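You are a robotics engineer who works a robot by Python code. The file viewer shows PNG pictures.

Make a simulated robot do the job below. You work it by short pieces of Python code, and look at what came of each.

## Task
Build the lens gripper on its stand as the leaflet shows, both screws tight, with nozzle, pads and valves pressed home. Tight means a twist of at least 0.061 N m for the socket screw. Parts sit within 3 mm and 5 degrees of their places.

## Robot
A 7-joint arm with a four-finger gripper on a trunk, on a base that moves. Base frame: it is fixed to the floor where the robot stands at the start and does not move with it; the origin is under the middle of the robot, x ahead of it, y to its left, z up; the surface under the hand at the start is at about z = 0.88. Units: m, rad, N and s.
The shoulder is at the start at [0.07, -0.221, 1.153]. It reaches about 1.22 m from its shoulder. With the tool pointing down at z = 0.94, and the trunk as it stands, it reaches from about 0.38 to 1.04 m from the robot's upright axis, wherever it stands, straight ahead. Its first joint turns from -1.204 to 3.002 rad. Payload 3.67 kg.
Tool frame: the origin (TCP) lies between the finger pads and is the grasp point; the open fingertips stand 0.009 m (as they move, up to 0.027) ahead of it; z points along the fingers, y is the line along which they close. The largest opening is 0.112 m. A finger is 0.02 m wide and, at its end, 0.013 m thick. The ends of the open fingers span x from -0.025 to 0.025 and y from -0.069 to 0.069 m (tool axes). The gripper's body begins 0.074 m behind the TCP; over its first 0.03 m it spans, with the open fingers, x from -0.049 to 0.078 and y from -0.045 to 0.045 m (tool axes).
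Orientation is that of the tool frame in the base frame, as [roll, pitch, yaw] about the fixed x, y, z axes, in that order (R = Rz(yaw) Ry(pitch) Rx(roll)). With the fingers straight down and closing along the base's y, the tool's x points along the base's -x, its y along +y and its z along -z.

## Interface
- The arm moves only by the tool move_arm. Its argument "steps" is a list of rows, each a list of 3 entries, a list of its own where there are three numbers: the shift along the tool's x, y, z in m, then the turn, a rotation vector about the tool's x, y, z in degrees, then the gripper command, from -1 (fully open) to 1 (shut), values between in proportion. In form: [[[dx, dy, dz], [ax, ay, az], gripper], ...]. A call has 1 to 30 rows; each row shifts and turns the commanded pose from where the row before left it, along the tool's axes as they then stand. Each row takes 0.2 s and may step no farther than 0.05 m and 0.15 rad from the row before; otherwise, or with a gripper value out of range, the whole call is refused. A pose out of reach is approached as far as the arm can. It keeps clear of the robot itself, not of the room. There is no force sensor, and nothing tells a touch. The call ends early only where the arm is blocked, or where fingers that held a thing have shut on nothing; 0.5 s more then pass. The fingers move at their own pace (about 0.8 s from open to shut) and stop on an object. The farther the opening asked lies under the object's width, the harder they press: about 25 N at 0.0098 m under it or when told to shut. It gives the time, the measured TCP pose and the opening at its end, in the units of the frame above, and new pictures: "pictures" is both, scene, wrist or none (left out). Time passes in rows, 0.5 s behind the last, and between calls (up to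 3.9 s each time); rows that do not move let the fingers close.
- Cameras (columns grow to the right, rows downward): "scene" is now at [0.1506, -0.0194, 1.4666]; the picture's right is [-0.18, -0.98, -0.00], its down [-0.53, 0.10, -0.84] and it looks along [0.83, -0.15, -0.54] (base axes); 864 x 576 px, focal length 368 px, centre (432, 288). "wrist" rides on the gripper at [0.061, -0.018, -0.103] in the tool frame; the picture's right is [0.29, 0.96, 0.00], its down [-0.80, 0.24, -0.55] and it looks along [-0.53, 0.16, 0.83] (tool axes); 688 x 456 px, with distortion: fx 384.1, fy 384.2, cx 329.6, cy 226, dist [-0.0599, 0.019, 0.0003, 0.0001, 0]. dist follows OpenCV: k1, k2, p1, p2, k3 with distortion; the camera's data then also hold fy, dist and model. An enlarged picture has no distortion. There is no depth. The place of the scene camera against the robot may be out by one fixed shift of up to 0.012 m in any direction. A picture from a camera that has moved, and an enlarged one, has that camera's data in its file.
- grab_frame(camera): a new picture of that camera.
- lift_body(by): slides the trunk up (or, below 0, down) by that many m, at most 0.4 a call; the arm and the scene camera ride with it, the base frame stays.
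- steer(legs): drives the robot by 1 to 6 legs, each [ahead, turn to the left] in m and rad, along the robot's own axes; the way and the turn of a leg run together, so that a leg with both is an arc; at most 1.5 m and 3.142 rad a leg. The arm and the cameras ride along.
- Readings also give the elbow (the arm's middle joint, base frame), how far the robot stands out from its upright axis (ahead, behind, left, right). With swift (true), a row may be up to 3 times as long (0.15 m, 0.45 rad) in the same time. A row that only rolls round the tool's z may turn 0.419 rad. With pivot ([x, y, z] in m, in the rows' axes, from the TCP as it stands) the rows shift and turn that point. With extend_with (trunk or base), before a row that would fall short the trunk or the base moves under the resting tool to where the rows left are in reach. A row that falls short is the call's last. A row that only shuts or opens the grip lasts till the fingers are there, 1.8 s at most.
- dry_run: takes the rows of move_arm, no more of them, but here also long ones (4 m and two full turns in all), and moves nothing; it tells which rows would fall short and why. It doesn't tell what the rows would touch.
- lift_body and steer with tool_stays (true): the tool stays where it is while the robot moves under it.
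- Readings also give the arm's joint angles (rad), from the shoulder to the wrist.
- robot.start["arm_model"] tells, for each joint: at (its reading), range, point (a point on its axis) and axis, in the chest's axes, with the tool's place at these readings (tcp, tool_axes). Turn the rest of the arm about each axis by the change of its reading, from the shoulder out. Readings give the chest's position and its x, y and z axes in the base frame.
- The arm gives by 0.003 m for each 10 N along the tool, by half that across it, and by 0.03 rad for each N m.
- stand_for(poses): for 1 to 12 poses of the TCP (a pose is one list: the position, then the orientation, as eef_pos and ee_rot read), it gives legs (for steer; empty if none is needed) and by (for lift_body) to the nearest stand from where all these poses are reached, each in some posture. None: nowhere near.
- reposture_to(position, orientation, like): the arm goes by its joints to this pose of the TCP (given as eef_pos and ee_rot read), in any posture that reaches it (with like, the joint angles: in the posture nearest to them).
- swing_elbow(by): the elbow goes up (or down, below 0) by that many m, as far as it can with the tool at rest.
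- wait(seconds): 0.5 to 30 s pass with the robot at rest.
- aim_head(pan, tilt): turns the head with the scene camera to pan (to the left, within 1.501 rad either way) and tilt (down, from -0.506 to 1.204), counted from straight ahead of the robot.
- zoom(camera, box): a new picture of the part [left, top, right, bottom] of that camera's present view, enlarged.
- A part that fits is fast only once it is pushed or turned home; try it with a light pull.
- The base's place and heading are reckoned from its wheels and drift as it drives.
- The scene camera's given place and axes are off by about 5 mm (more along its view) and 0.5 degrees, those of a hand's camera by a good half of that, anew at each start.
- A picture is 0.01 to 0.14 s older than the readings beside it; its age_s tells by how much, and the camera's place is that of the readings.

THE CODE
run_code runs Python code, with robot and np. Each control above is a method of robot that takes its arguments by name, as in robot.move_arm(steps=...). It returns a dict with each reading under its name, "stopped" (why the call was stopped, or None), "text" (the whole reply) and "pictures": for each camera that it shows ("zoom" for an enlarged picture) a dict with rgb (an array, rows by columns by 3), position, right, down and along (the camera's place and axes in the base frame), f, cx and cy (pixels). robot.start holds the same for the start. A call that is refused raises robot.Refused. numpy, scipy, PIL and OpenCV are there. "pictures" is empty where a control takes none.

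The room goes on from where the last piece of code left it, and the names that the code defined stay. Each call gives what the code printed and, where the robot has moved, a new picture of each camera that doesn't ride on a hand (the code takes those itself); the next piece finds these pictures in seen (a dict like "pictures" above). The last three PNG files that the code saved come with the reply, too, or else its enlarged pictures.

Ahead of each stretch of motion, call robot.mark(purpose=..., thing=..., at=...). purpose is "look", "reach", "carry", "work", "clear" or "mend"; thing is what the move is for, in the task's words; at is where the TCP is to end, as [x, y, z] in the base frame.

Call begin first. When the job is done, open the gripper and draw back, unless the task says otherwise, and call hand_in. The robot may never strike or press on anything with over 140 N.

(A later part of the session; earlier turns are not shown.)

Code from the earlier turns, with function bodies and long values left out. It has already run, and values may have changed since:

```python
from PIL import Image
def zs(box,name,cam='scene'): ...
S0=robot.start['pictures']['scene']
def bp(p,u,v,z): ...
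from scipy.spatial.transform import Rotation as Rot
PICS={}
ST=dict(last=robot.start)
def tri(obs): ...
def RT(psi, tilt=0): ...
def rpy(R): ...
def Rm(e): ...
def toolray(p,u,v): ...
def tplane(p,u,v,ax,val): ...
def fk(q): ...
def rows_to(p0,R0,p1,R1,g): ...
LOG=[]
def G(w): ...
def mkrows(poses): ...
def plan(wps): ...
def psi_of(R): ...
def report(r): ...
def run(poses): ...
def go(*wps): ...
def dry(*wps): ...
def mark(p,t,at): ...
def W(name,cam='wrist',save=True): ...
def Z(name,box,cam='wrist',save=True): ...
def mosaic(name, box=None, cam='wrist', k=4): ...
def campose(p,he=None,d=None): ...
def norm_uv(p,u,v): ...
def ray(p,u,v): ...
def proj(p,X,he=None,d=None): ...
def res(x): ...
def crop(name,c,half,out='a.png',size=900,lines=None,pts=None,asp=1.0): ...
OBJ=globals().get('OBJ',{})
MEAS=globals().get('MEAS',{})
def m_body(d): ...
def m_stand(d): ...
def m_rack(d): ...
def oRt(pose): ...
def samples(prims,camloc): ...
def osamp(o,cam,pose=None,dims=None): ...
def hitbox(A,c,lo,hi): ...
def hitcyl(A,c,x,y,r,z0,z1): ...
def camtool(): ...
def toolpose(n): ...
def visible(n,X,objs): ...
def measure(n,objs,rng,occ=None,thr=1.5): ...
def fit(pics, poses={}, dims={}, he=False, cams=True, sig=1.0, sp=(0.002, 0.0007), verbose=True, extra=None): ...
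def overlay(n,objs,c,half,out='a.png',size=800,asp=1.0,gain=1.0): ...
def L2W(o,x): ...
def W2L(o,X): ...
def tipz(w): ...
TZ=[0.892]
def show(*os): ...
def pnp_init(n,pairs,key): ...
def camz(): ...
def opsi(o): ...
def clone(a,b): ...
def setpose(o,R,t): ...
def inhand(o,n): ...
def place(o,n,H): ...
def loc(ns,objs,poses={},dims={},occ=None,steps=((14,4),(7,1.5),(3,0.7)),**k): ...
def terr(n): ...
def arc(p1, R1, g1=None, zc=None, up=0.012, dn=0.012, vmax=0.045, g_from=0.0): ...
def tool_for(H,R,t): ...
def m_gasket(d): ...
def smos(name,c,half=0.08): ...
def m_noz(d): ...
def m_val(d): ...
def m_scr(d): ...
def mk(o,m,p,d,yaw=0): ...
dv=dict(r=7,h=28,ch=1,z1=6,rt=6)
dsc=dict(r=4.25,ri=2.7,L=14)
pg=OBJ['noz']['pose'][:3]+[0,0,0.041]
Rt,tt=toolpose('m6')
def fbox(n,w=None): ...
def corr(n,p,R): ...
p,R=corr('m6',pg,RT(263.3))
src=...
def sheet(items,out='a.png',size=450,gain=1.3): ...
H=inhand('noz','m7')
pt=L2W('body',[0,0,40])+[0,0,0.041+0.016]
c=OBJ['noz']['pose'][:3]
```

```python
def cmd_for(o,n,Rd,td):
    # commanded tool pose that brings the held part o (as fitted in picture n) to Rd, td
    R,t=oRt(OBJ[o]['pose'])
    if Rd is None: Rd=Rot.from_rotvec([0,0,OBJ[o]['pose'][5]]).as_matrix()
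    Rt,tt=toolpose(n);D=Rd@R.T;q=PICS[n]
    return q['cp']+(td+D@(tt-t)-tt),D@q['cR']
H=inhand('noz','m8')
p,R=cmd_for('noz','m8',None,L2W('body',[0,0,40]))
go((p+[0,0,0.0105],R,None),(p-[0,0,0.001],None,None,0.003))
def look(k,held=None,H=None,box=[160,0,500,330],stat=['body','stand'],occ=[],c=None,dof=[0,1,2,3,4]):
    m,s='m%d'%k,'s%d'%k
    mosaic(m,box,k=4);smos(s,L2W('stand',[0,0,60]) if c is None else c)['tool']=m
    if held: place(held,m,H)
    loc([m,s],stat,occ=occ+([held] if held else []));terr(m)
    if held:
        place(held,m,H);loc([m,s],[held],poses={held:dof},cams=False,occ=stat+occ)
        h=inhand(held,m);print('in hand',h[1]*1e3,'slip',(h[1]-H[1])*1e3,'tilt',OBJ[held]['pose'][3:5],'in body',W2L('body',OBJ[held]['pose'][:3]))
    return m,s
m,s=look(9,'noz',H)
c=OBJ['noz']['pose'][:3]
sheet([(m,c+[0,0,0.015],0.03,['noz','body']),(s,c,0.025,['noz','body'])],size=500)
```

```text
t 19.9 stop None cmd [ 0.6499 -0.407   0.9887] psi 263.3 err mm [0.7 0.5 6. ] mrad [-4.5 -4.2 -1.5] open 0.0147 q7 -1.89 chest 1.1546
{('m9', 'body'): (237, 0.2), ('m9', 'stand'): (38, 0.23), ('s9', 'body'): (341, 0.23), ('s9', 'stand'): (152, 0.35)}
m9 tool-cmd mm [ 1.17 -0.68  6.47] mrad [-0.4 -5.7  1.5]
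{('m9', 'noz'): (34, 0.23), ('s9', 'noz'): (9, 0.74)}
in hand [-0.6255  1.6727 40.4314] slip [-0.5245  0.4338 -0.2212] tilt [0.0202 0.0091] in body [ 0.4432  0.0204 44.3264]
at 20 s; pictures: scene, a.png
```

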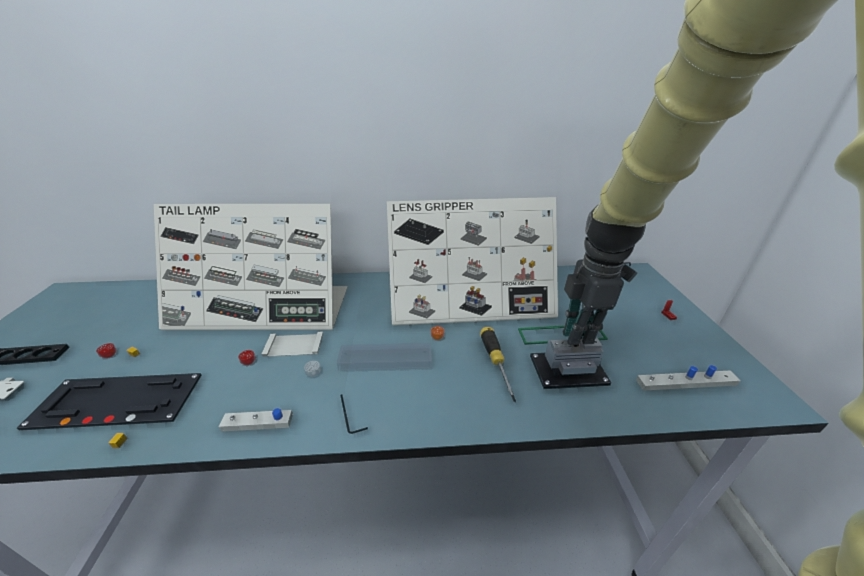

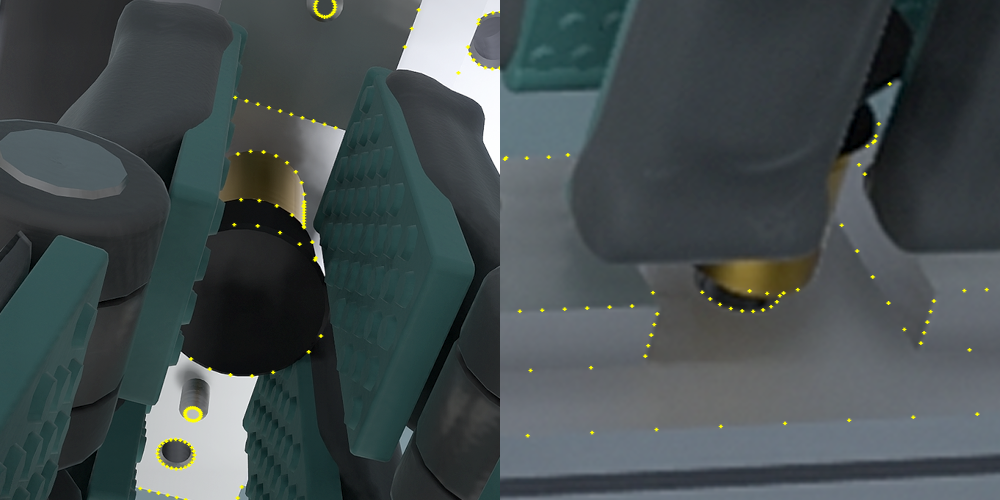

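```python
mark('work','nozzle',ST['p']+[0,0,0.002])
go((ST['p']+[-0.0002,0.0008,-0.006],None,None,0.002))
m,s=look(10,'noz',H)
c=OBJ['noz']['pose'][:3]
sheet([(m,c+[0,0,0.015],0.03,['noz','body']),(s,c,0.025,['noz','body'])],size=500)
```

```text
t 20.8 stop None cmd [ 0.6497 -0.4062  0.9827] psi 263.3 err mm [0.9 0.5 8.7] mrad [-5.5 -4.1  0.5] open 0.0147 q7 -1.888 chest 1.1539
{('m10', 'body'): (234, 0.2), ('m10', 'stand'): (38, 0.26), ('s10', 'body'): (320, 0.21), ('s10', 'stand'): (152, 0.36)}
m10 tool-cmd mm [ 1.44 -1.02  8.33] mrad [-3.2 -5.8  1.4]
{('m10', 'noz'): (33, 0.16), ('s10', 'noz'): (8, 0.38)}
in hand [-0.4483  1.729  40.4086] slip [-0.3473  0.4901 -0.244 ] tilt [0.0102 0.0109] in body [ 0.2867 -0.0065 40.197 ]
at 21 s; pictures: scene, a.png
```

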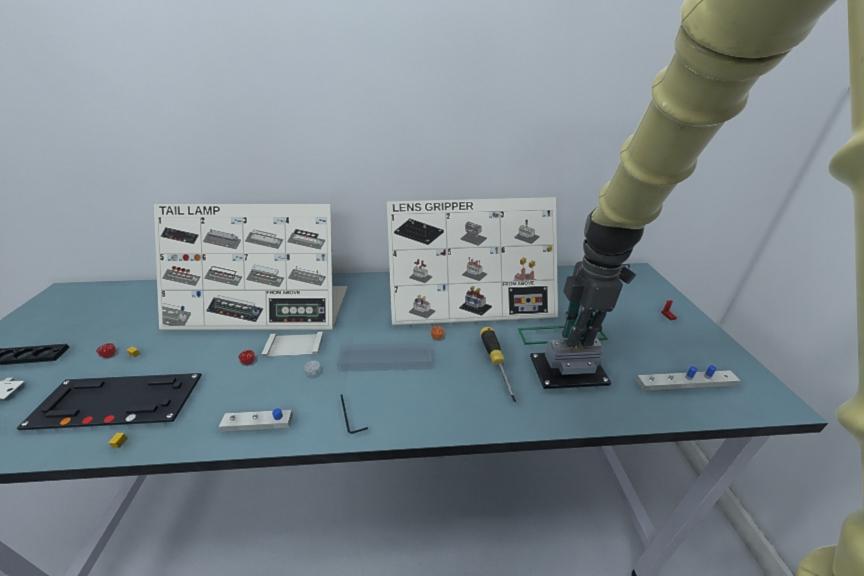

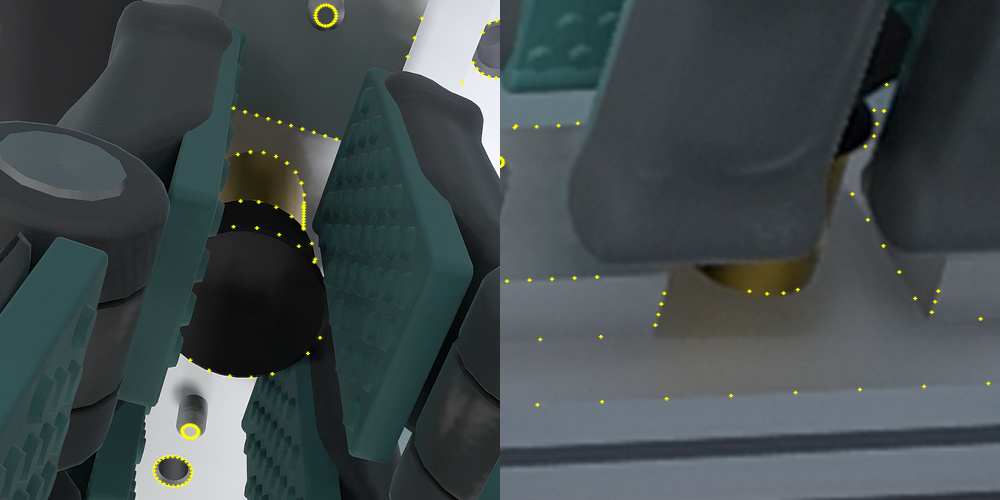

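```python
p0=ST['p'].copy()
go((p0+[0,0,-0.002],None,None),(None,None,None),(p0+[0,0,0.008],None,None,0.005))
m,s=look(11,'noz',H,stat=['stand'],occ=['body'])
clone('body','bodyt');loc([m,s],['bodyt','stand'],poses={'bodyt':range(6)},occ=['noz']);print(W2L('stand',L2W('bodyt',[[-24,0,0],[24,0,0]])));terr(m)
loc([m,s],['noz'],poses={'noz':range(5)},cams=False,occ=['body']);print(W2L('bodyt',OBJ['noz']['pose'][:3]))
sheet([(m,c+[0,0,0.015],0.03,['noz','bodyt']),(s,c,0.025,['noz','bodyt'])],size=400)
```

```text
t 21.8 stop None cmd [ 0.6497 -0.4062  0.9907] psi 263.3 err mm [1.2 0.7 0.6] mrad [1.  0.2 3.6] open 0.0147 q7 -1.885 chest 1.1537
{('m11', 'stand'): (35, 0.17), ('s11', 'stand'): (151, 0.42)}
m11 tool-cmd mm [ 1.62 -0.54  0.15] mrad [ 0.  -1.8  1.8]
{('m11', 'noz'): (33, 0.2), ('s11', 'noz'): (9, 0.45)}
in hand [ 0.0665  1.7215 40.1645] slip [ 0.1675  0.4826 -0.4881] tilt [-0.0015  0.0183] in body [ 0.1883 -0.0587 40.264 ]
{('m11', 'bodyt'): (235, 0.16), ('m11', 'stand'): (35, 0.15), ('s11', 'bodyt'): (318, 0.2), ('s11', 'stand'): (152, 0.41)}
[[-23.6794   0.2271  30.0522]
 [ 24.3206   0.2269  30.068 ]]
m11 tool-cmd mm [ 1.78 -0.58  0.18] mrad [ 0.4 -0.5  1.5]
{('m11', 'noz'): (34, 0.19), ('s11', 'noz'): (12, 0.47)}
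[ 0.2033 -0.0006 40.088 ]
at 22 s; pictures: scene, a.png
```

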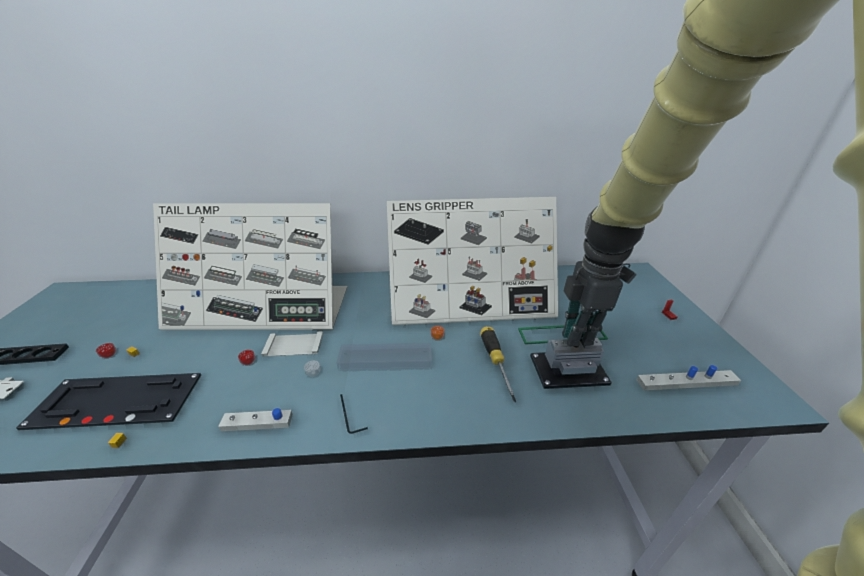

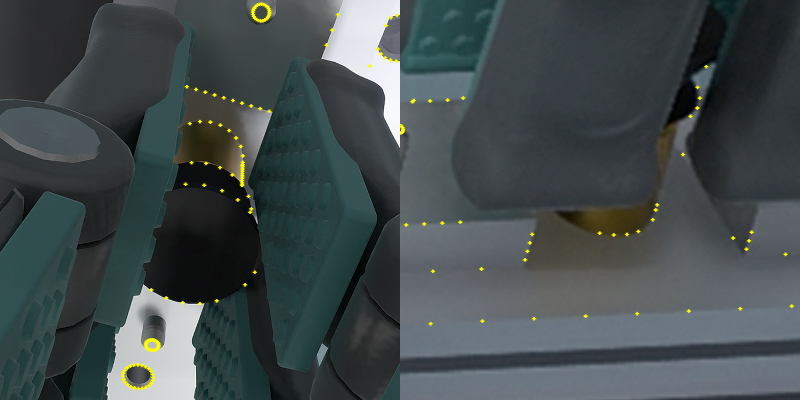

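```python
def m_jaw(d):
    # origin under the pin hole, +x outward (toward the screw hole)
    return [('b',d['x0'],d['x1'],-d['w'],d['w'],0,d['h']),('t',d['u0'],d['u1'],-d['uw'],d['uw'],d['h'],d['uh']),('c',0,0,d['h'],d['r0']),('c',12,0,d['h'],d['r1'])]
dj=dict(x0=-15,x1=19,w=9,h=8,u0=-14,u1=-8,uw=7,uh=40,r0=2.5,r1=3)
for o,a,b,c in [('jawB',[('s0_jaws',130,162),('w0_jaws',510,346)],[('s0_jaws',128,179),('w0_jaws',527,335)],[('s0_jaws',151,77),('w0_jaws',482,413)]),('jawA',[('s0_jaws',714,309),('w0_jaws',183,90)],[('s0_jaws',739,329),('w0_jaws',183,68)],[('s0_jaws',722,220),('w0_jaws',152,163)])]:
    a,b,c=tri(a)[0],tri(b)[0],tri(c)[0];v=b-c;print(a,b,c)
    mk(o,m_jaw,[a[0],a[1],TZ[0]],dj,np.arctan2(v[1],v[0]))
loc(['m0','s2'],['jawA','jawB'],poses={'jawA':[0,1,5],'jawB':[0,1,5]},dims={'jawA':'all'},cams=False,steps=((6,2),(4,1),(2,0.7)));show('jawA','jawB')
sheet([('m0',L2W('jawA',[0,0,18]),0.03,['jawA']),('s2',L2W('jawA',[0,0,18]),0.035,['jawA']),('m0',L2W('jawB',[0,0,18]),0.03,['jawB'])],size=400)
# leaflet corners
print(bp('w1',188,294,TZ[0]),tri([(S0,556,317),('w1',188,294)]),bp(S0,556,317,TZ[0]))
crop('m0',L2W('jawB',[0,0,18])+[0,0.08,0],0.14,'b.png',700,asp=0.7);
```

```text
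[ 0.9036 -0.5958  0.889 ] [ 0.8939 -0.5894  0.8885] [ 0.9123 -0.6014  0.9211]
[ 0.78   -0.7499  0.8896] [ 0.7681 -0.7504  0.8894] [ 0.7908 -0.7494  0.9205]
{('m0', 'jawB'): (186, 0.2), ('s2', 'jawA'): (162, 0.24), ('s2', 'jawB'): (189, 0.2)}
jawA [ 0.7813 -0.7512  0.8803] [   0.      0.   -178.11] {'x0': -14.23, 'x1': 18.51, 'w': 8.94, 'h': 7.59, 'u0': -14.12, 'u1': -7.37, 'uw': 6.7, 'uh': 39.22, 'r0': 1.9, 'r1': 2.35}
jawB [ 0.9044 -0.5962  0.8803] [  0.     0.   146.81] {'x0': -14.23, 'x1': 18.51, 'w': 8.94, 'h': 7.59, 'u0': -14.12, 'u1': -7.37, 'uw': 6.7, 'uh': 39.22, 'r0': 1.9, 'r1': 2.35}
[ 0.8241 -0.4641  0.8803] (array([ 0.8252, -0.4638,  0.881 ]), array([0.0013, 0.0013])) [ 0.828  -0.4649  0.8803]
at 22 s; pictures: a.png, b.png
```

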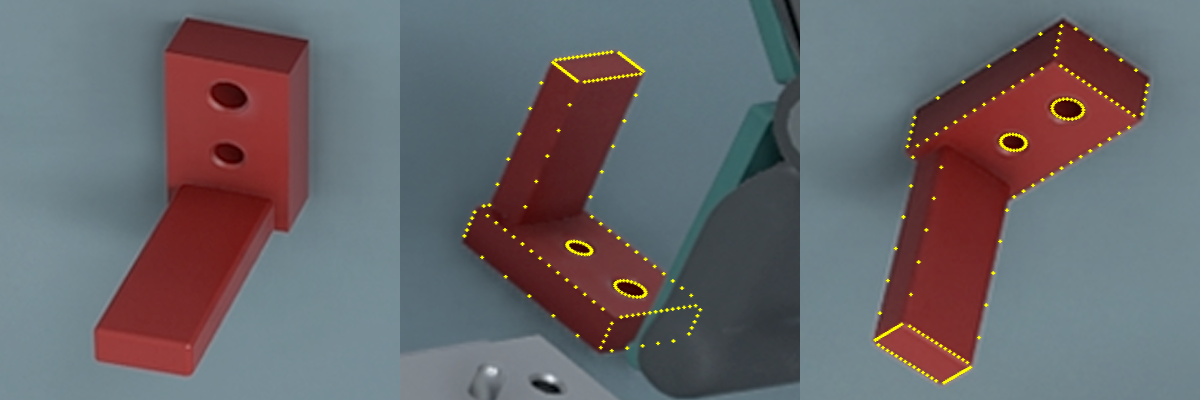

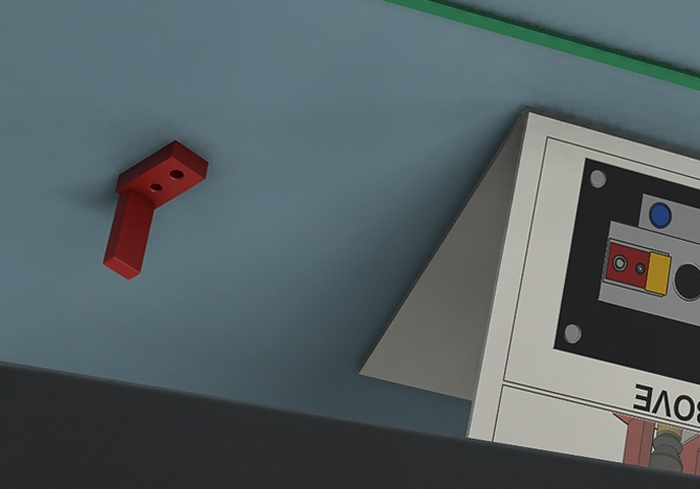

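```python
PICS['m0']['open']=0.112
mark('clear','nozzle',ST['p']+[0,0,0.03])
go((ST['p']-[0,0,0.001],None,G(0.034)),(None,None,None))
pg=L2W('jawA',[6,0,28.3])
mark('reach','jaw',pg)
r=run(arc(pg+[0,0,0.022],RT(opsi('jawA')),G(0.036),up=0.02,dn=0.025,zc=1.025))
W('w12');mosaic('m12',[200,0,480,330],k=4)
smos('s12',L2W('jawA',[0,0,20]),0.05)['tool']='m12'
loc(['m12'],['jawA'],poses={'jawA':[0,1,5]},steps=((25,8),(14,4),(7,1.5)));terr('m12')
MEAS['m0']={};PICS['s2']['tool']='m2'
loc(['m12'],['jawA'],poses={'jawA':[0,1,5]},dims={'jawA':['x0','x1','w','u0','u1','uw','r0','r1','h','uh']},steps=((7,1.5),(3,0.7)));terr('m12');show('jawA');print(inhand('jawA','m12'))
sheet([('m12',L2W('jawA',[0,0,18]),0.028,['jawA']),('s12',L2W('jawA',[0,0,18]),0.035,['jawA'])],size=600)
```

```text
t 22.5 stop None cmd [ 0.6497 -0.4062  0.9897] psi 263.3 err mm [0.8 0.8 2.2] mrad [ 0.9 -0.8 -1.5] open 0.0346 q7 -1.885 chest 1.1542
t 26.5 stop None cmd [ 0.7753 -0.7514  0.9306] psi 181.9 err mm [ 0.1 -0.5  1.2] mrad [ 3.5  3.1 -2.4] open 0.0346 q7 -0.946 chest 1.1538
{('m12', 'jawA'): (179, 1.12)}
m12 tool-cmd mm [ 0.6  -1.03  0.86] mrad [ 5.8  2.  -0.5]
{('m12', 'jawA'): (184, 0.16)}
m12 tool-cmd mm [ 0.76 -0.91  2.18] mrad [ 7.   0.4 -0.5]
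jawA [ 0.7819 -0.7516  0.8803] [   0.      0.   -177.59] {'x0': -14.25, 'x1': 18.81, 'w': 9.03, 'h': 8.05, 'u0': -14.78, 'u1': -7.75, 'uw': 7.02, 'uh': 38.69, 'r0': 2.2, 'r1': 2.69}
(array([[ 1.    , -0.0096,  0.0001],
       [-0.0096, -0.9999,  0.007 ],
       [ 0.0001, -0.007 , -1.    ]]), array([-0.0059,  0.0002,  0.0525]))
at 27 s; pictures: scene, w12.png, a.png
```

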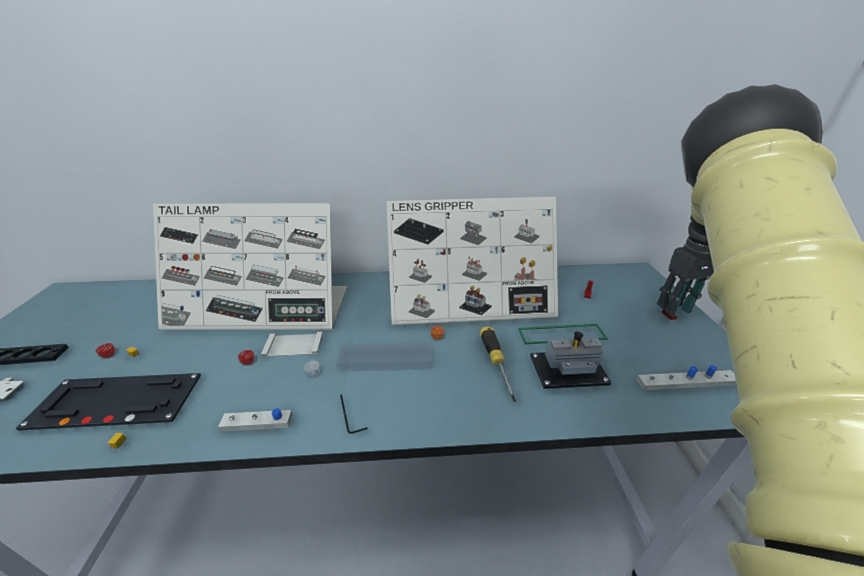

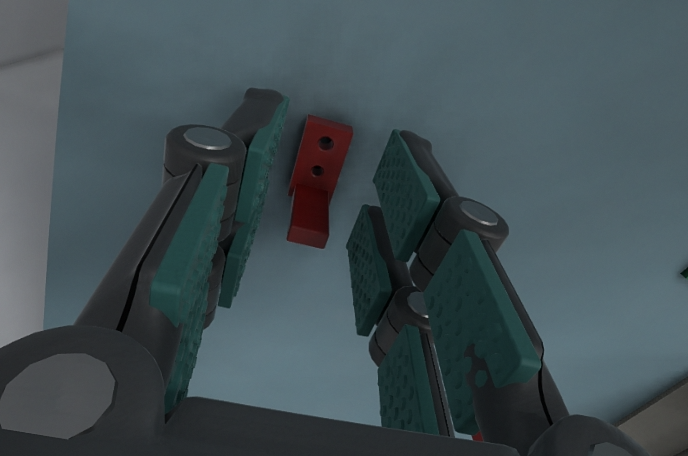

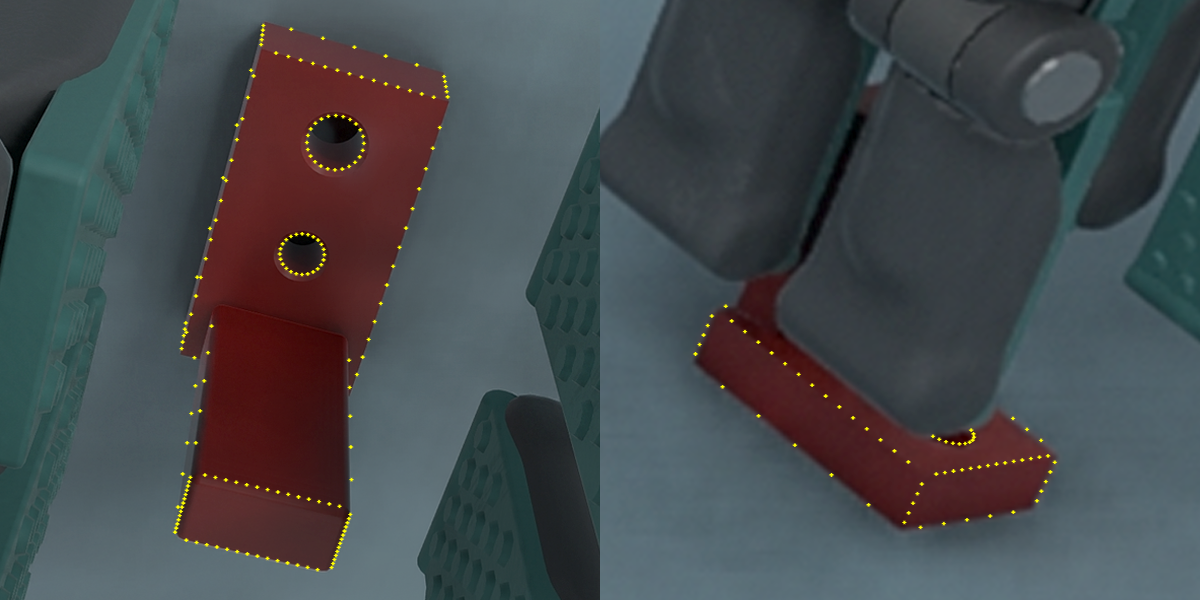

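```python
def m_jaw(d):
    return [('b',d['x0'],d['x1'],-d['w'],d['w'],0,d['h']),('t',d['u0'],d['u1'],-d['uw'],d['uw'],d['h'],d['uh']),('c',0,0,d['zc'],d['r0']),('c',12,0,d['zc'],d['r1'])]
dj['zc']=7.3
for o in('jawA','jawB'): OBJ[o]['m']=m_jaw
dj.update(x0=-14,x1=19,u0=-14,u1=-7.2,uh=39.7,h=7.9,uw=6.9)
loc(['m12','s2','m0'],['jawA','jawB','body0','stand'],poses={'jawA':[0,1,5],'jawB':[0,1,5]},dims={'jawA':'all'},steps=((8,2),(4,1),(3,0.7)));terr('m12');show('jawA','jawB')
pg=L2W('jawA',[6,0.35,28.3])
p,R=corr('m12',pg,RT(opsi('jawA')))
go((p,R,G(0.028),0.009),(None,None,G(0.022)),(None,None,1.0))
mosaic('m13',[240,60,412,280],k=4);clone('jawA','jawA0')
loc(['m13'],['jawA'],poses={'jawA':range(6)},steps=((25,8),(14,4),(7,1.5),(3,0.7)));terr('m13');H=inhand('jawA','m13');print(H)
sheet([('m13',L2W('jawA',[0,0,18]),0.028,['jawA'])],size=600)
```

```text
{('m12', 'jawA'): (138, 0.19), ('s2', 'jawA'): (110, 0.2), ('s2', 'jawB'): (141, 0.23), ('s2', 'body0'): (441, 0.24), ('s2', 'stand'): (295, 0.44), ('m0', 'jawB'): (138, 0.12), ('m0', 'body0'): (418, 0.14), ('m0', 'stand'): (270, 0.22)}
m12 tool-cmd mm [ 0.48 -0.3   1.33] mrad [ 4.3  1.5 -0. ]
jawA [ 0.7814 -0.7512  0.8803] [   0.      0.   -177.71] {'x0': -14.01, 'x1': 18.86, 'w': 8.97, 'h': 7.86, 'u0': -13.95, 'u1': -7.06, 'uw': 6.92, 'uh': 39.24, 'r0': 2.2, 'r1': 2.69, 'zc': 7.3}
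jawB [ 0.9046 -0.5964  0.8803] [  0.     0.   146.76] {'x0': -14.01, 'x1': 18.86, 'w': 8.97, 'h': 7.86, 'u0': -13.95, 'u1': -7.06, 'uw': 6.92, 'uh': 39.24, 'r0': 2.2, 'r1': 2.69, 'zc': 7.3}
t 28.2 stop None cmd [ 0.7749 -0.7515  0.9073] psi 182.3 err mm [ 0.9 -0.4  2.2] mrad [-2.1 -1.7  0.5] open 0.018 q7 -0.956 chest 1.1538
{('m13', 'jawA'): (50, 0.22)}
m13 tool-cmd mm [ 1.84 -0.22  2.06] mrad [-3.2 -1.8  1.2]
(array([[ 0.9998,  0.0039, -0.0216],
       [ 0.0039, -1.    , -0.002 ],
       [-0.0217,  0.0019, -0.9998]]), array([-0.0063,  0.0005,  0.029 ]))
at 28 s; pictures: scene, a.png
```

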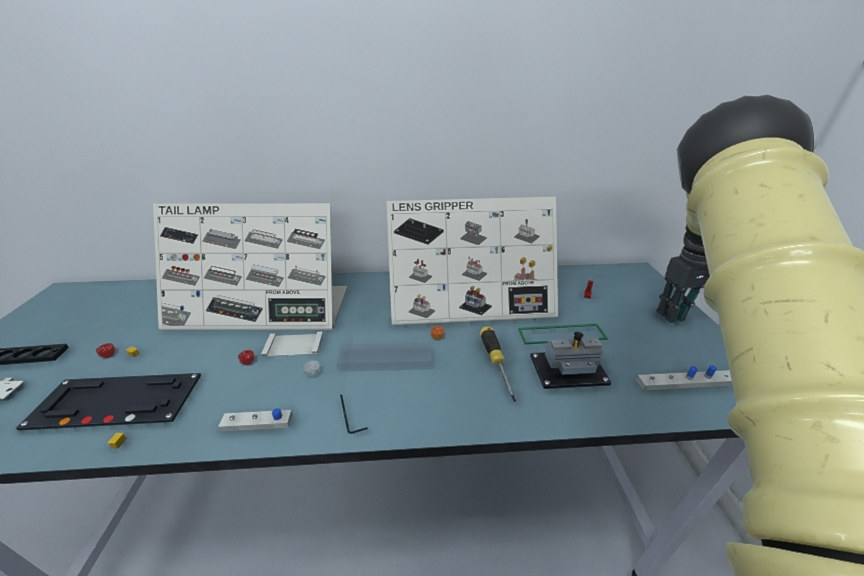

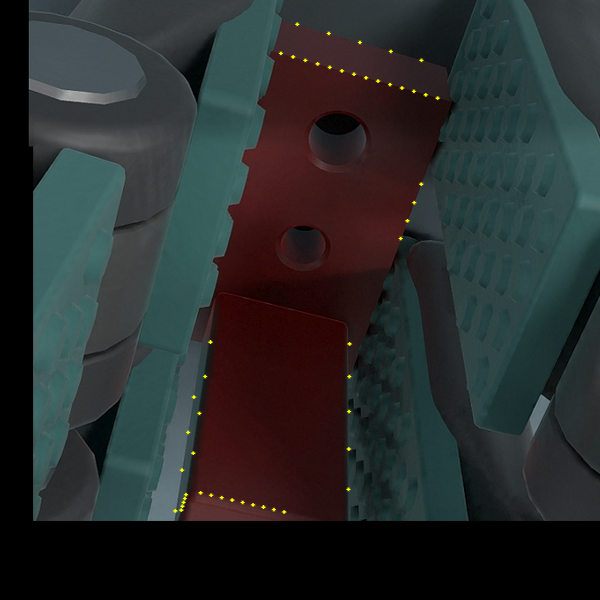

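```python
src=src.replace("p=PICS[n];R,c=campose(p);ok=np.ones(len(X),bool);e=0.15\n    for o in objs:\n        Ro,t=oRt(OBJ[o]['pose']);A=(X-t)@Ro*1e3;cc=(c-t)@Ro*1e3","p=PICS[n];R,c=campose(p);ok=np.ones(len(X),bool);e=0.15\n    for o in objs:\n        Ro,t=oRt(OBJ[o]['pose']);A=(X-t)@Ro*1e3;cc=(c-t)@Ro*1e3\n        if 'zc' in OBJ[o]['d']: A[np.abs(A[:,2]-OBJ[o]['d']['zc'])<1e-4,2]+=0.8")
exec(src)
mosaic('m13',[240,60,412,330],k=4)
loc(['m13'],['jawA'],poses={'jawA':range(6)},steps=((7,1.5),(3,0.7)));H=inhand('jawA','m13');print(H)
Rb=oRt(OBJ['body']['pose'])[0]
p,R=tool_for(H,Rb,L2W('body',[29.5,0,59]))
mark('carry','jaw',p-[0,0,0.011])
r=run(arc(p-[0.001,0.0002,0.0014],R,up=0.015,dn=0.018))
m,s=look(14,'jawA',H,occ=['noz'],dof=range(6));print(W2L('body',L2W('jawA',[12,0,0])))
c=OBJ['jawA']['pose'][:3]
sheet([(m,c+[0,0,0.018],0.035,['jawA','body']),(s,c,0.035,['jawA','body','noz'])],size=600)
```

```text
{('m13', 'jawA'): (136, 0.26)}
(array([[ 1.    ,  0.0004,  0.0029],
       [ 0.0004, -1.    , -0.0026],
       [ 0.0029,  0.0026, -1.    ]]), array([-0.0064,  0.0004,  0.0281]))
t 31.6 stop None cmd [ 0.6459 -0.4419  0.996 ] psi 263.4 err mm [ 2.6 -0.2  1.8] mrad [-2.3  1.8  0.1] open 0.018 q7 -1.93 chest 1.154
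{('m14', 'body'): (96, 0.14), ('m14', 'stand'): (80, 0.32), ('s14', 'body'): (332, 0.21), ('s14', 'stand'): (151, 0.37)}
m14 tool-cmd mm [2.53 0.06 2.03] mrad [0.4 2.3 0.6]
{('m14', 'jawA'): (134, 0.36), ('s14', 'jawA'): (46, 0.64)}
in hand [-5.7763  0.3003 27.8509] slip [ 0.5933 -0.0797 -0.234 ] tilt [-0.0383  0.0046] in body [30.047   1.5491 59.8664]
[42.0368  1.6026 60.359 ]
at 32 s; pictures: scene, a.png
```

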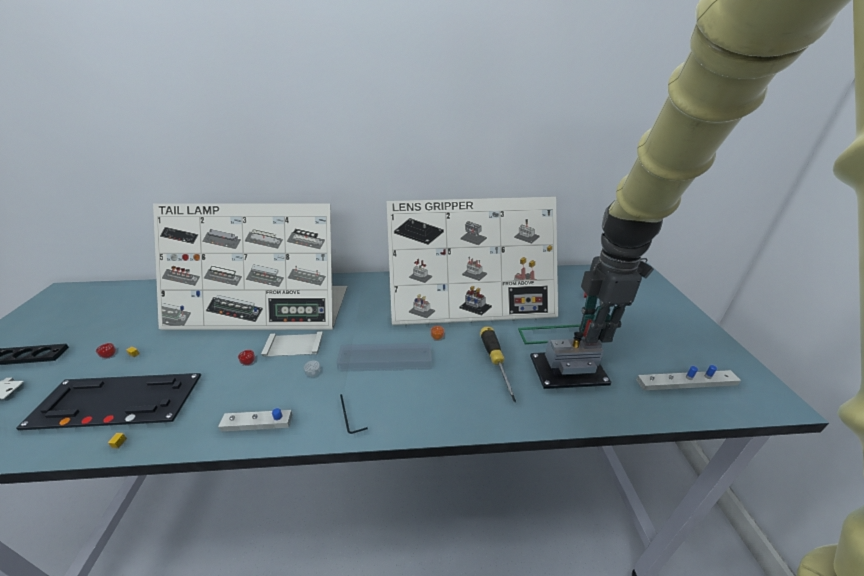

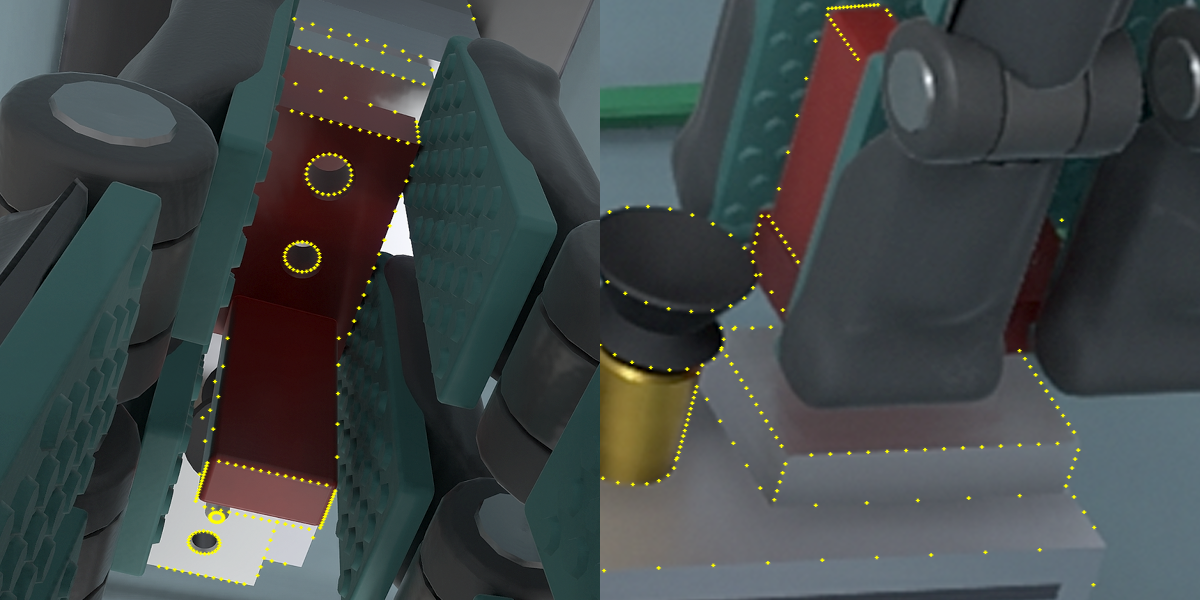

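```python
def tcrop(n,c,half,size=600,gain=1.8):
    Rt,tt=toolpose(n);return (255*(crop(n,tt+Rt@np.array(c),half,None,size)/255.)**(1/gain)).astype(np.uint8)
a,b=tcrop('m13',[0,0,0.008],0.026,800),tcrop('m14',[0,0,0.008],0.026,800)
Image.fromarray(np.hstack([a[:,150:650],b[:,150:650]])).save('a.png')
place('jawA','m14',H);loc(['m14'],['jawA'],poses={'jawA':range(6)},cams=False,steps=((5,1),(3,0.7)));print(inhand('jawA','m14'))
loc(['m14','s14'],['jawA'],poses={'jawA':range(6)},cams=False,steps=((5,1),(3,0.7)),occ=['noz']);print(inhand('jawA','m14'));print(W2L('body',L2W('jawA',[[0,0,0],[12,0,0]])))
```

```text
{('m14', 'jawA'): (142, 0.29)}
(array([[ 1.    ,  0.0015,  0.001 ],
       [ 0.0015, -1.    , -0.0017],
       [ 0.001 ,  0.0017, -1.    ]]), array([-0.0063,  0.0003,  0.0281]))
{('m14', 'jawA'): (136, 0.37), ('s14', 'jawA'): (46, 0.77)}
(array([[ 1.    ,  0.0006, -0.0032],
       [ 0.0005, -1.    , -0.0017],
       [-0.0032,  0.0017, -1.    ]]), array([-0.0063,  0.0004,  0.0282]))
[[29.5144  1.4848 59.4989]
 [41.5142  1.4897 59.5718]]
at 32 s; pictures: a.png
```

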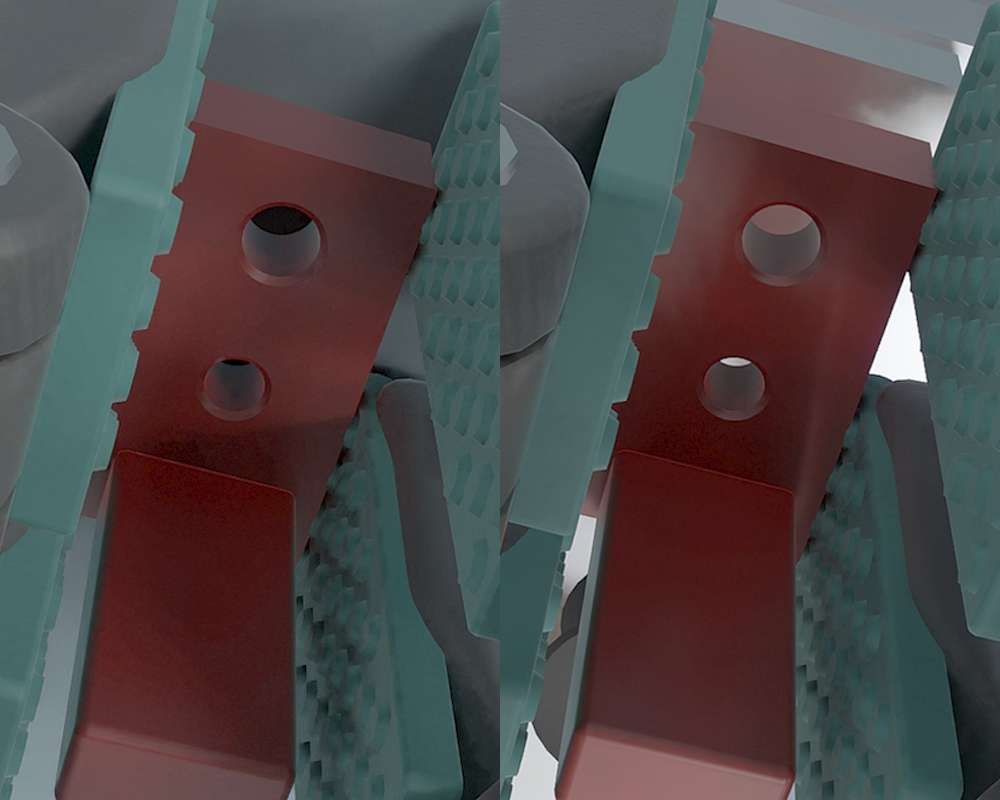

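```python
def look(k,held=None,H=None,box=[160,0,500,330],stat=['body','stand'],occ=[],c=None,dof=[0,1,2,3,4],hs=((6,1.5),(3,0.7))):
    m,s='m%d'%k,'s%d'%k
    mosaic(m,box,k=4);smos(s,L2W('stand',[0,0,60]) if c is None else c)['tool']=m
    if held: place(held,m,H)
    loc([m,s],stat,occ=occ+([held] if held else []));terr(m)
    if held:
        place(held,m,H)
        if dof: loc([m,s],[held],poses={held:dof},cams=False,occ=stat+occ,steps=hs)
        h=inhand(held,m);print('in hand',h[1]*1e3,'slip',(h[1]-H[1])*1e3,'tilt',OBJ[held]['pose'][3:5],'in body',W2L('body',OBJ[held]['pose'][:3]),'yaw %.2f'%(opsi(held)-opsi('body')))
    Image.fromarray(np.zeros((8,8,3),np.uint8)).save('a.png')
    return m,s
p,R=cmd_for('jawA','m14',Rb,L2W('body',[29,0,54.8]))
go((p,None,None,0.003))
m,s=look(15,'jawA',H,occ=['noz'],dof=None)
```

```text
t 32.5 stop None cmd [ 0.6444 -0.4414  0.9913] psi 263.4 err mm [-0.4  1.2  1.5] mrad [-2.2  2.8 -1.9] open 0.018 q7 -1.929 chest 1.154
{('m15', 'body'): (101, 0.15), ('m15', 'stand'): (81, 0.35), ('s15', 'body'): (327, 0.21), ('s15', 'stand'): (152, 0.4)}
m15 tool-cmd mm [1.2  0.84 2.17] mrad [ 0.8  2.2 -0.3]
in hand [-6.3696  0.38   28.0849] slip [ 0.  0. -0.] tilt [0.0032 0.0014] in body [28.4826 -1.465  55.0344] yaw -0.02
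at 33 s; pictures: scene, a.png
```

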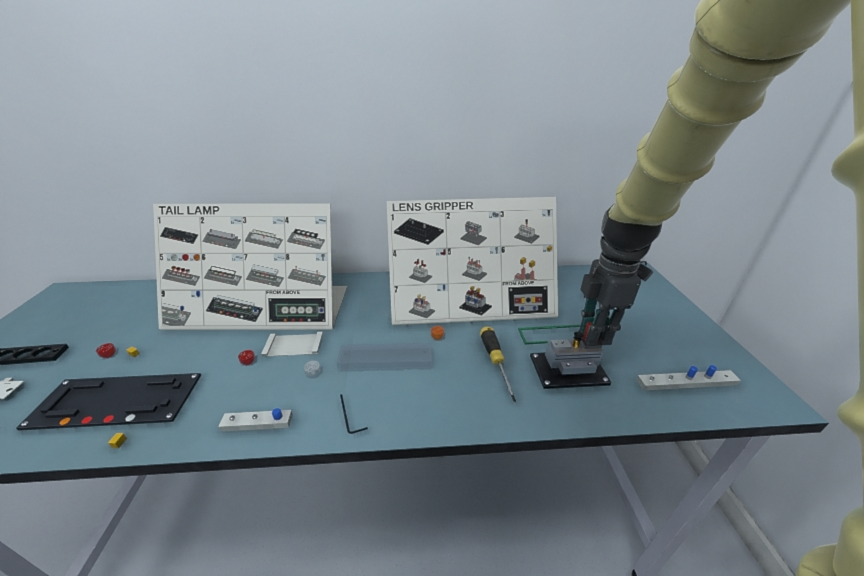

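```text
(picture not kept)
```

```python
report(robot.wait(seconds=1.0))
m,s=look(16,'jawA',H,occ=['noz'],dof=None)
for l in LOG: 
    p_,R_,_=fk(np.array(l[6]));print(l[0],np.round((l[3]-l[1])*1e3,1),np.round((p_+l[7]-l[1])*1e3,1),l[6],l[7])
```

```text
t 33.5 stop None cmd [ 0.6444 -0.4414  0.9913] psi 263.4 err mm [-0.1  0.8  1. ] mrad [-2.2  2.8 -1.9] open 0.018 q7 -1.929 chest 1.154
{('m16', 'body'): (102, 0.12), ('m16', 'stand'): (80, 0.34), ('s16', 'body'): (328, 0.2), ('s16', 'stand'): (151, 0.39)}
m16 tool-cmd mm [1.62 0.43 1.63] mrad [ 0.6  2.1 -0.5]
in hand [-6.3696  0.38   28.0849] slip [0. 0. 0.] tilt [0.003  0.0013] in body [28.8483 -0.9957 54.4976] yaw -0.03
1.9 [0.3 1.  0.6] [ 1.3  0.5 -0. ] [2.704, 0.168, -0.696, 1.834, 0.208, -0.878, -1.669] [0.0003, -0.0002, 1.1519]
3.6 [-0.9  0.7 -0.2] [ 0.5  0.6 -0.6] [2.492, 0.393, -0.431, 1.562, -0.03, -0.84, -2.161] [0.0002, -0.0002, 1.1524]
5.8 [0.  0.5 0.5] [-0.   1.6  0.8] [2.41, 0.407, -0.407, 1.59, -0.014, -0.735, -2.168] [0.0007, -0.0004, 1.1528]
8.4 [0.8 1.5 2.2] [1.2 1.8 3.1] [2.583, 0.105, -0.3, 1.979, 0.127, -0.604, -1.871] [0.001, 0.0001, 1.1523]
9.7 [0.2 0.6 4.1] [-0.6  1.1  4.9] [2.555, 0.108, -0.3, 1.983, 0.143, -0.576, -1.885] [-0.0006, -0.0008, 1.1544]
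10.3 [ 1.1 -0.2  1.5] [-1.3 -0.5  3.8] [2.557, 0.11, -0.302, 1.983, 0.141, -0.578, -1.885] [-0.0006, -0.0009, 1.1544]
13.2 [-0.4 -1.5  2.4] [-0.7 -0.8  3.8] [2.623, 0.49, -0.628, 1.756, -0.061, -0.695, -2.185] [-0.0006, -0.0012, 1.1542]
15.0 [ 0.1 -1.5  1.7] [-0.1 -1.1  4.6] [2.595, 0.506, -0.616, 1.765, -0.063, -0.646, -2.173] [-0.0004, -0.0013, 1.1542]
18.6 [0.7 0.5 0.1] [-0.8  0.4  2.4] [2.625, 0.084, -0.318, 1.974, 0.14, -0.656, -1.881] [-0.0005, -0.001, 1.1544]
19.9 [0.7 0.5 6. ] [-0.3  0.2  7.6] [2.621, 0.108, -0.309, 1.99, 0.14, -0.602, -1.89] [-0.0011, -0.0007, 1.1546]
20.8 [0.9 0.5 8.7] [0.9 0.5 9. ] [2.615, 0.108, -0.307, 1.991, 0.14, -0.593, -1.888] [-0.0007, -0.0001, 1.1539]
21.8 [1.2 0.7 0.6] [1.4 1.8 1. ] [2.616, 0.112, -0.305, 1.99, 0.136, -0.602, -1.885] [0.0011, 0.0004, 1.1537]
22.5 [0.8 0.8 2.2] [0.7 1.9 2.3] [2.616, 0.113, -0.305, 1.99, 0.136, -0.604, -1.885] [0.0009, 0.0005, 1.1542]
26.5 [ 0.1 -0.5  1.2] [1.7 1.4 4.3] [2.1, 0.351, -0.682, 1.136, 0.499, -1.042, -0.946] [0.0012, -0.0001, 1.1538]
28.2 [ 0.9 -0.4  2.2] [0.7 1.6 2.8] [2.077, 0.356, -0.665, 1.147, 0.499, -0.998, -0.956] [0.001, 0.0001, 1.1538]
31.6 [ 2.6 -0.2  1.8] [2.  1.7 3.4] [2.609, 0.12, -0.361, 1.955, 0.131, -0.651, -1.93] [0.0011, 0.0002, 1.154]
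32.5 [-0.4  1.2  1.5] [1.3 3.1 3.7] [2.606, 0.122, -0.358, 1.962, 0.131, -0.641, -1.929] [0.0009, 0.0004, 1.154]
33.5 [-0.1  0.8  1. ] [1.  1.7 2.6] [2.604, 0.122, -0.36, 1.962, 0.131, -0.639, -1.929] [0.0009, 0.0004, 1.154]
at 34 s; pictures: scene, a.png
```

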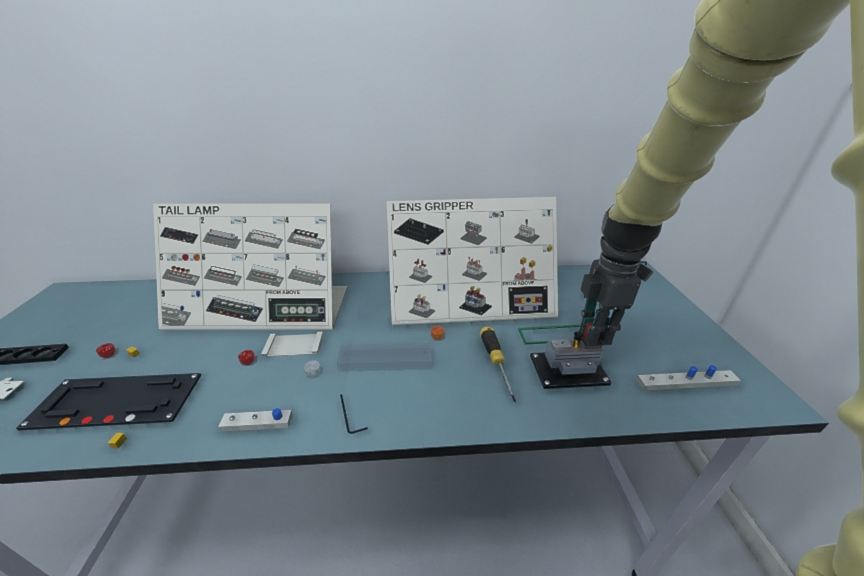

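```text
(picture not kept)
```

```python
p,R=cmd_for('jawA','m16',Rb,L2W('body',[29,-0.15,54.2]))
go((p,None,None),(p-[0,0,0.001],None,None),(p-[0,0,0.007],None,None,0.002),(None,None,None))
m,s=look(17,'jawA',H,occ=['noz'],dof=range(6));print(W2L('body',L2W('jawA',[12,0,0])))
c=OBJ['jawA']['pose'][:3]
sheet([(m,c+[0,0,0.008],0.02),(s,c,0.035,['jawA'])],size=450)
```

```text
t 34.8 stop None cmd [ 0.6452 -0.4416  0.984 ] psi 263.4 err mm [0.8 0.8 2.9] mrad [-2.4  0.8 -1.9] open 0.018 q7 -1.927 chest 1.1541
{('m17', 'body'): (89, 0.25), ('m17', 'stand'): (81, 1.16), ('s17', 'body'): (302, 0.35), ('s17', 'stand'): (152, 0.73)}
m17 tool-cmd mm [1.75 0.63 2.64] mrad [3.7 0.9 0.8]
{('m17', 'jawA'): (143, 0.32), ('s17', 'jawA'): (42, 0.44)}
in hand [-6.284   0.351  28.1133] slip [ 0.0856 -0.0289  0.0284] tilt [0.0015 0.0002] in body [28.7861 -0.0613 48.2058] yaw 0.04
[40.7861 -0.0524 48.2179]
at 35 s; pictures: scene, a.png
```

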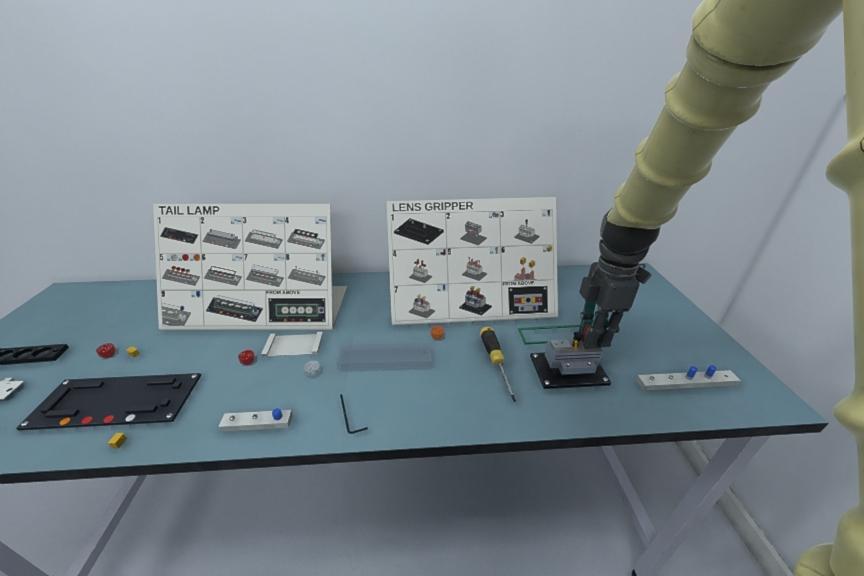

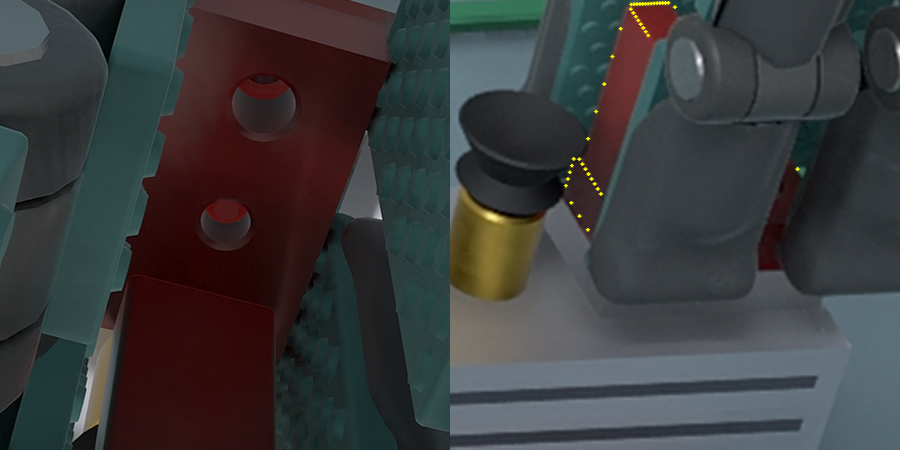

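```python
def arc(p1,R1,g1=None,zc=None,up=0.012,dn=0.012,vmax=0.047,via=None,settle=0):
    p0,R0,g0=ST['p'].copy(),ST['R'].copy(),ST['g'];p1=np.array(p1,float);g1=g0 if g1 is None else g1
    a=p0+[0,0,up];b=p1+[0,0,dn];zc=max(a[2],b[2])+0.02 if zc is None else zc
    from scipy.interpolate import BSpline
    A=np.r_[a[:2],zc];B=np.r_[b[:2],zc];V=[np.r_[v,zc] for v in via or []]
    def toward(A,B): D=B-A;return A+D*min(0.33,0.05/max(np.linalg.norm(D),1e-6))
    C=np.array([a,A,toward(A,(V+[B])[0]),*V,toward(B,([A]+V)[-1]),B,b]);m=len(C)-2;sp=BSpline([0,0,*range(m+1),m,m],C,2)
    P=np.vstack([p0,sp(np.linspace(0,m,300)),p1]);s=np.r_[0,np.cumsum(np.linalg.norm(np.diff(P,axis=0),axis=1))];L=s[-1]
    rv=Rot.from_matrix(R0.T@R1).as_rotvec()
    for n in range(3,31):
        u=np.arange(1,n+1)/n;ta=min(0.5,2.6/n);v=1/(1-ta)
        ss=L*np.where(u<ta,v*u*u/(2*ta),np.where(u>1-ta,1-v*(1-u)**2/(2*ta),v*(u-ta/2)))
        Q=np.c_[[np.interp(ss,s,P[:,i]) for i in range(3)]].T
        u0,u1=np.interp([up,L-dn],np.r_[0,ss],np.r_[0,u]);f=np.clip((u-u0)/(u1-u0),0,1)
        if np.diff(np.r_[0,ss]).max()<=vmax and np.diff(np.r_[0,f]).max()*np.linalg.norm(rv)<=0.148: break
    out=[(Q[i],R0@Rot.from_rotvec(rv*f[i]).as_matrix(),g0+(g1-g0)*f[i]) for i in range(n)]
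    return out+[out[-1]]*min(settle,30-n)
mark('clear','jaw',ST['p']+[0,0,0.04])
go((ST['p']+[0,0,0.001],None,G(0.034)),(None,None,None))
pg=L2W('jawB',[6,0.35,28.3])
mark('reach','second jaw',pg)
P=arc(pg+[0,0,0.022],RT(opsi('jawB')),G(0.034),up=0.036,dn=0.025,zc=1.045,via=[[0.77,-0.585]])
print(len(P),robot.dry_run(steps=mkrows(P))['text'])
r=run(P)
mosaic('m18',[240,60,412,330],k=4)
loc(['m18'],['jawB'],steps=((25,8),(14,4),(7,1.5),(3,0.7)));terr('m18');print(inhand('jawB','m18'))
sheet([('m18',L2W('jawB',[0,0,18]),0.028,['jawB'])],size=450)
```

```text
t 35.8 stop None cmd [ 0.6452 -0.4416  0.985 ] psi 263.4 err mm [1.2 1.3 1.4] mrad [-0.5  0.6 -1.9] open 0.0336 q7 -1.927 chest 1.154
19 every row is in reach
t 39.9 stop None cmd [ 0.8994 -0.5934  0.9306] psi 146.8 err mm [-0.4  2.6  0.2] mrad [4.4 1.9 0.6] open 0.0336 q7 -0.171 chest 1.153
{('m18', 'jawB'): (178, 0.38)}
m18 tool-cmd mm [-0.11  1.49 -0.04] mrad [2.9 4.  3.5]
(array([[ 1.    ,  0.0035,  0.0049],
       [ 0.0035, -1.    ,  0.0003],
       [ 0.0049, -0.0003, -1.    ]]), array([-0.0072, -0.0009,  0.0502]))
at 40 s; pictures: scene, a.png
```

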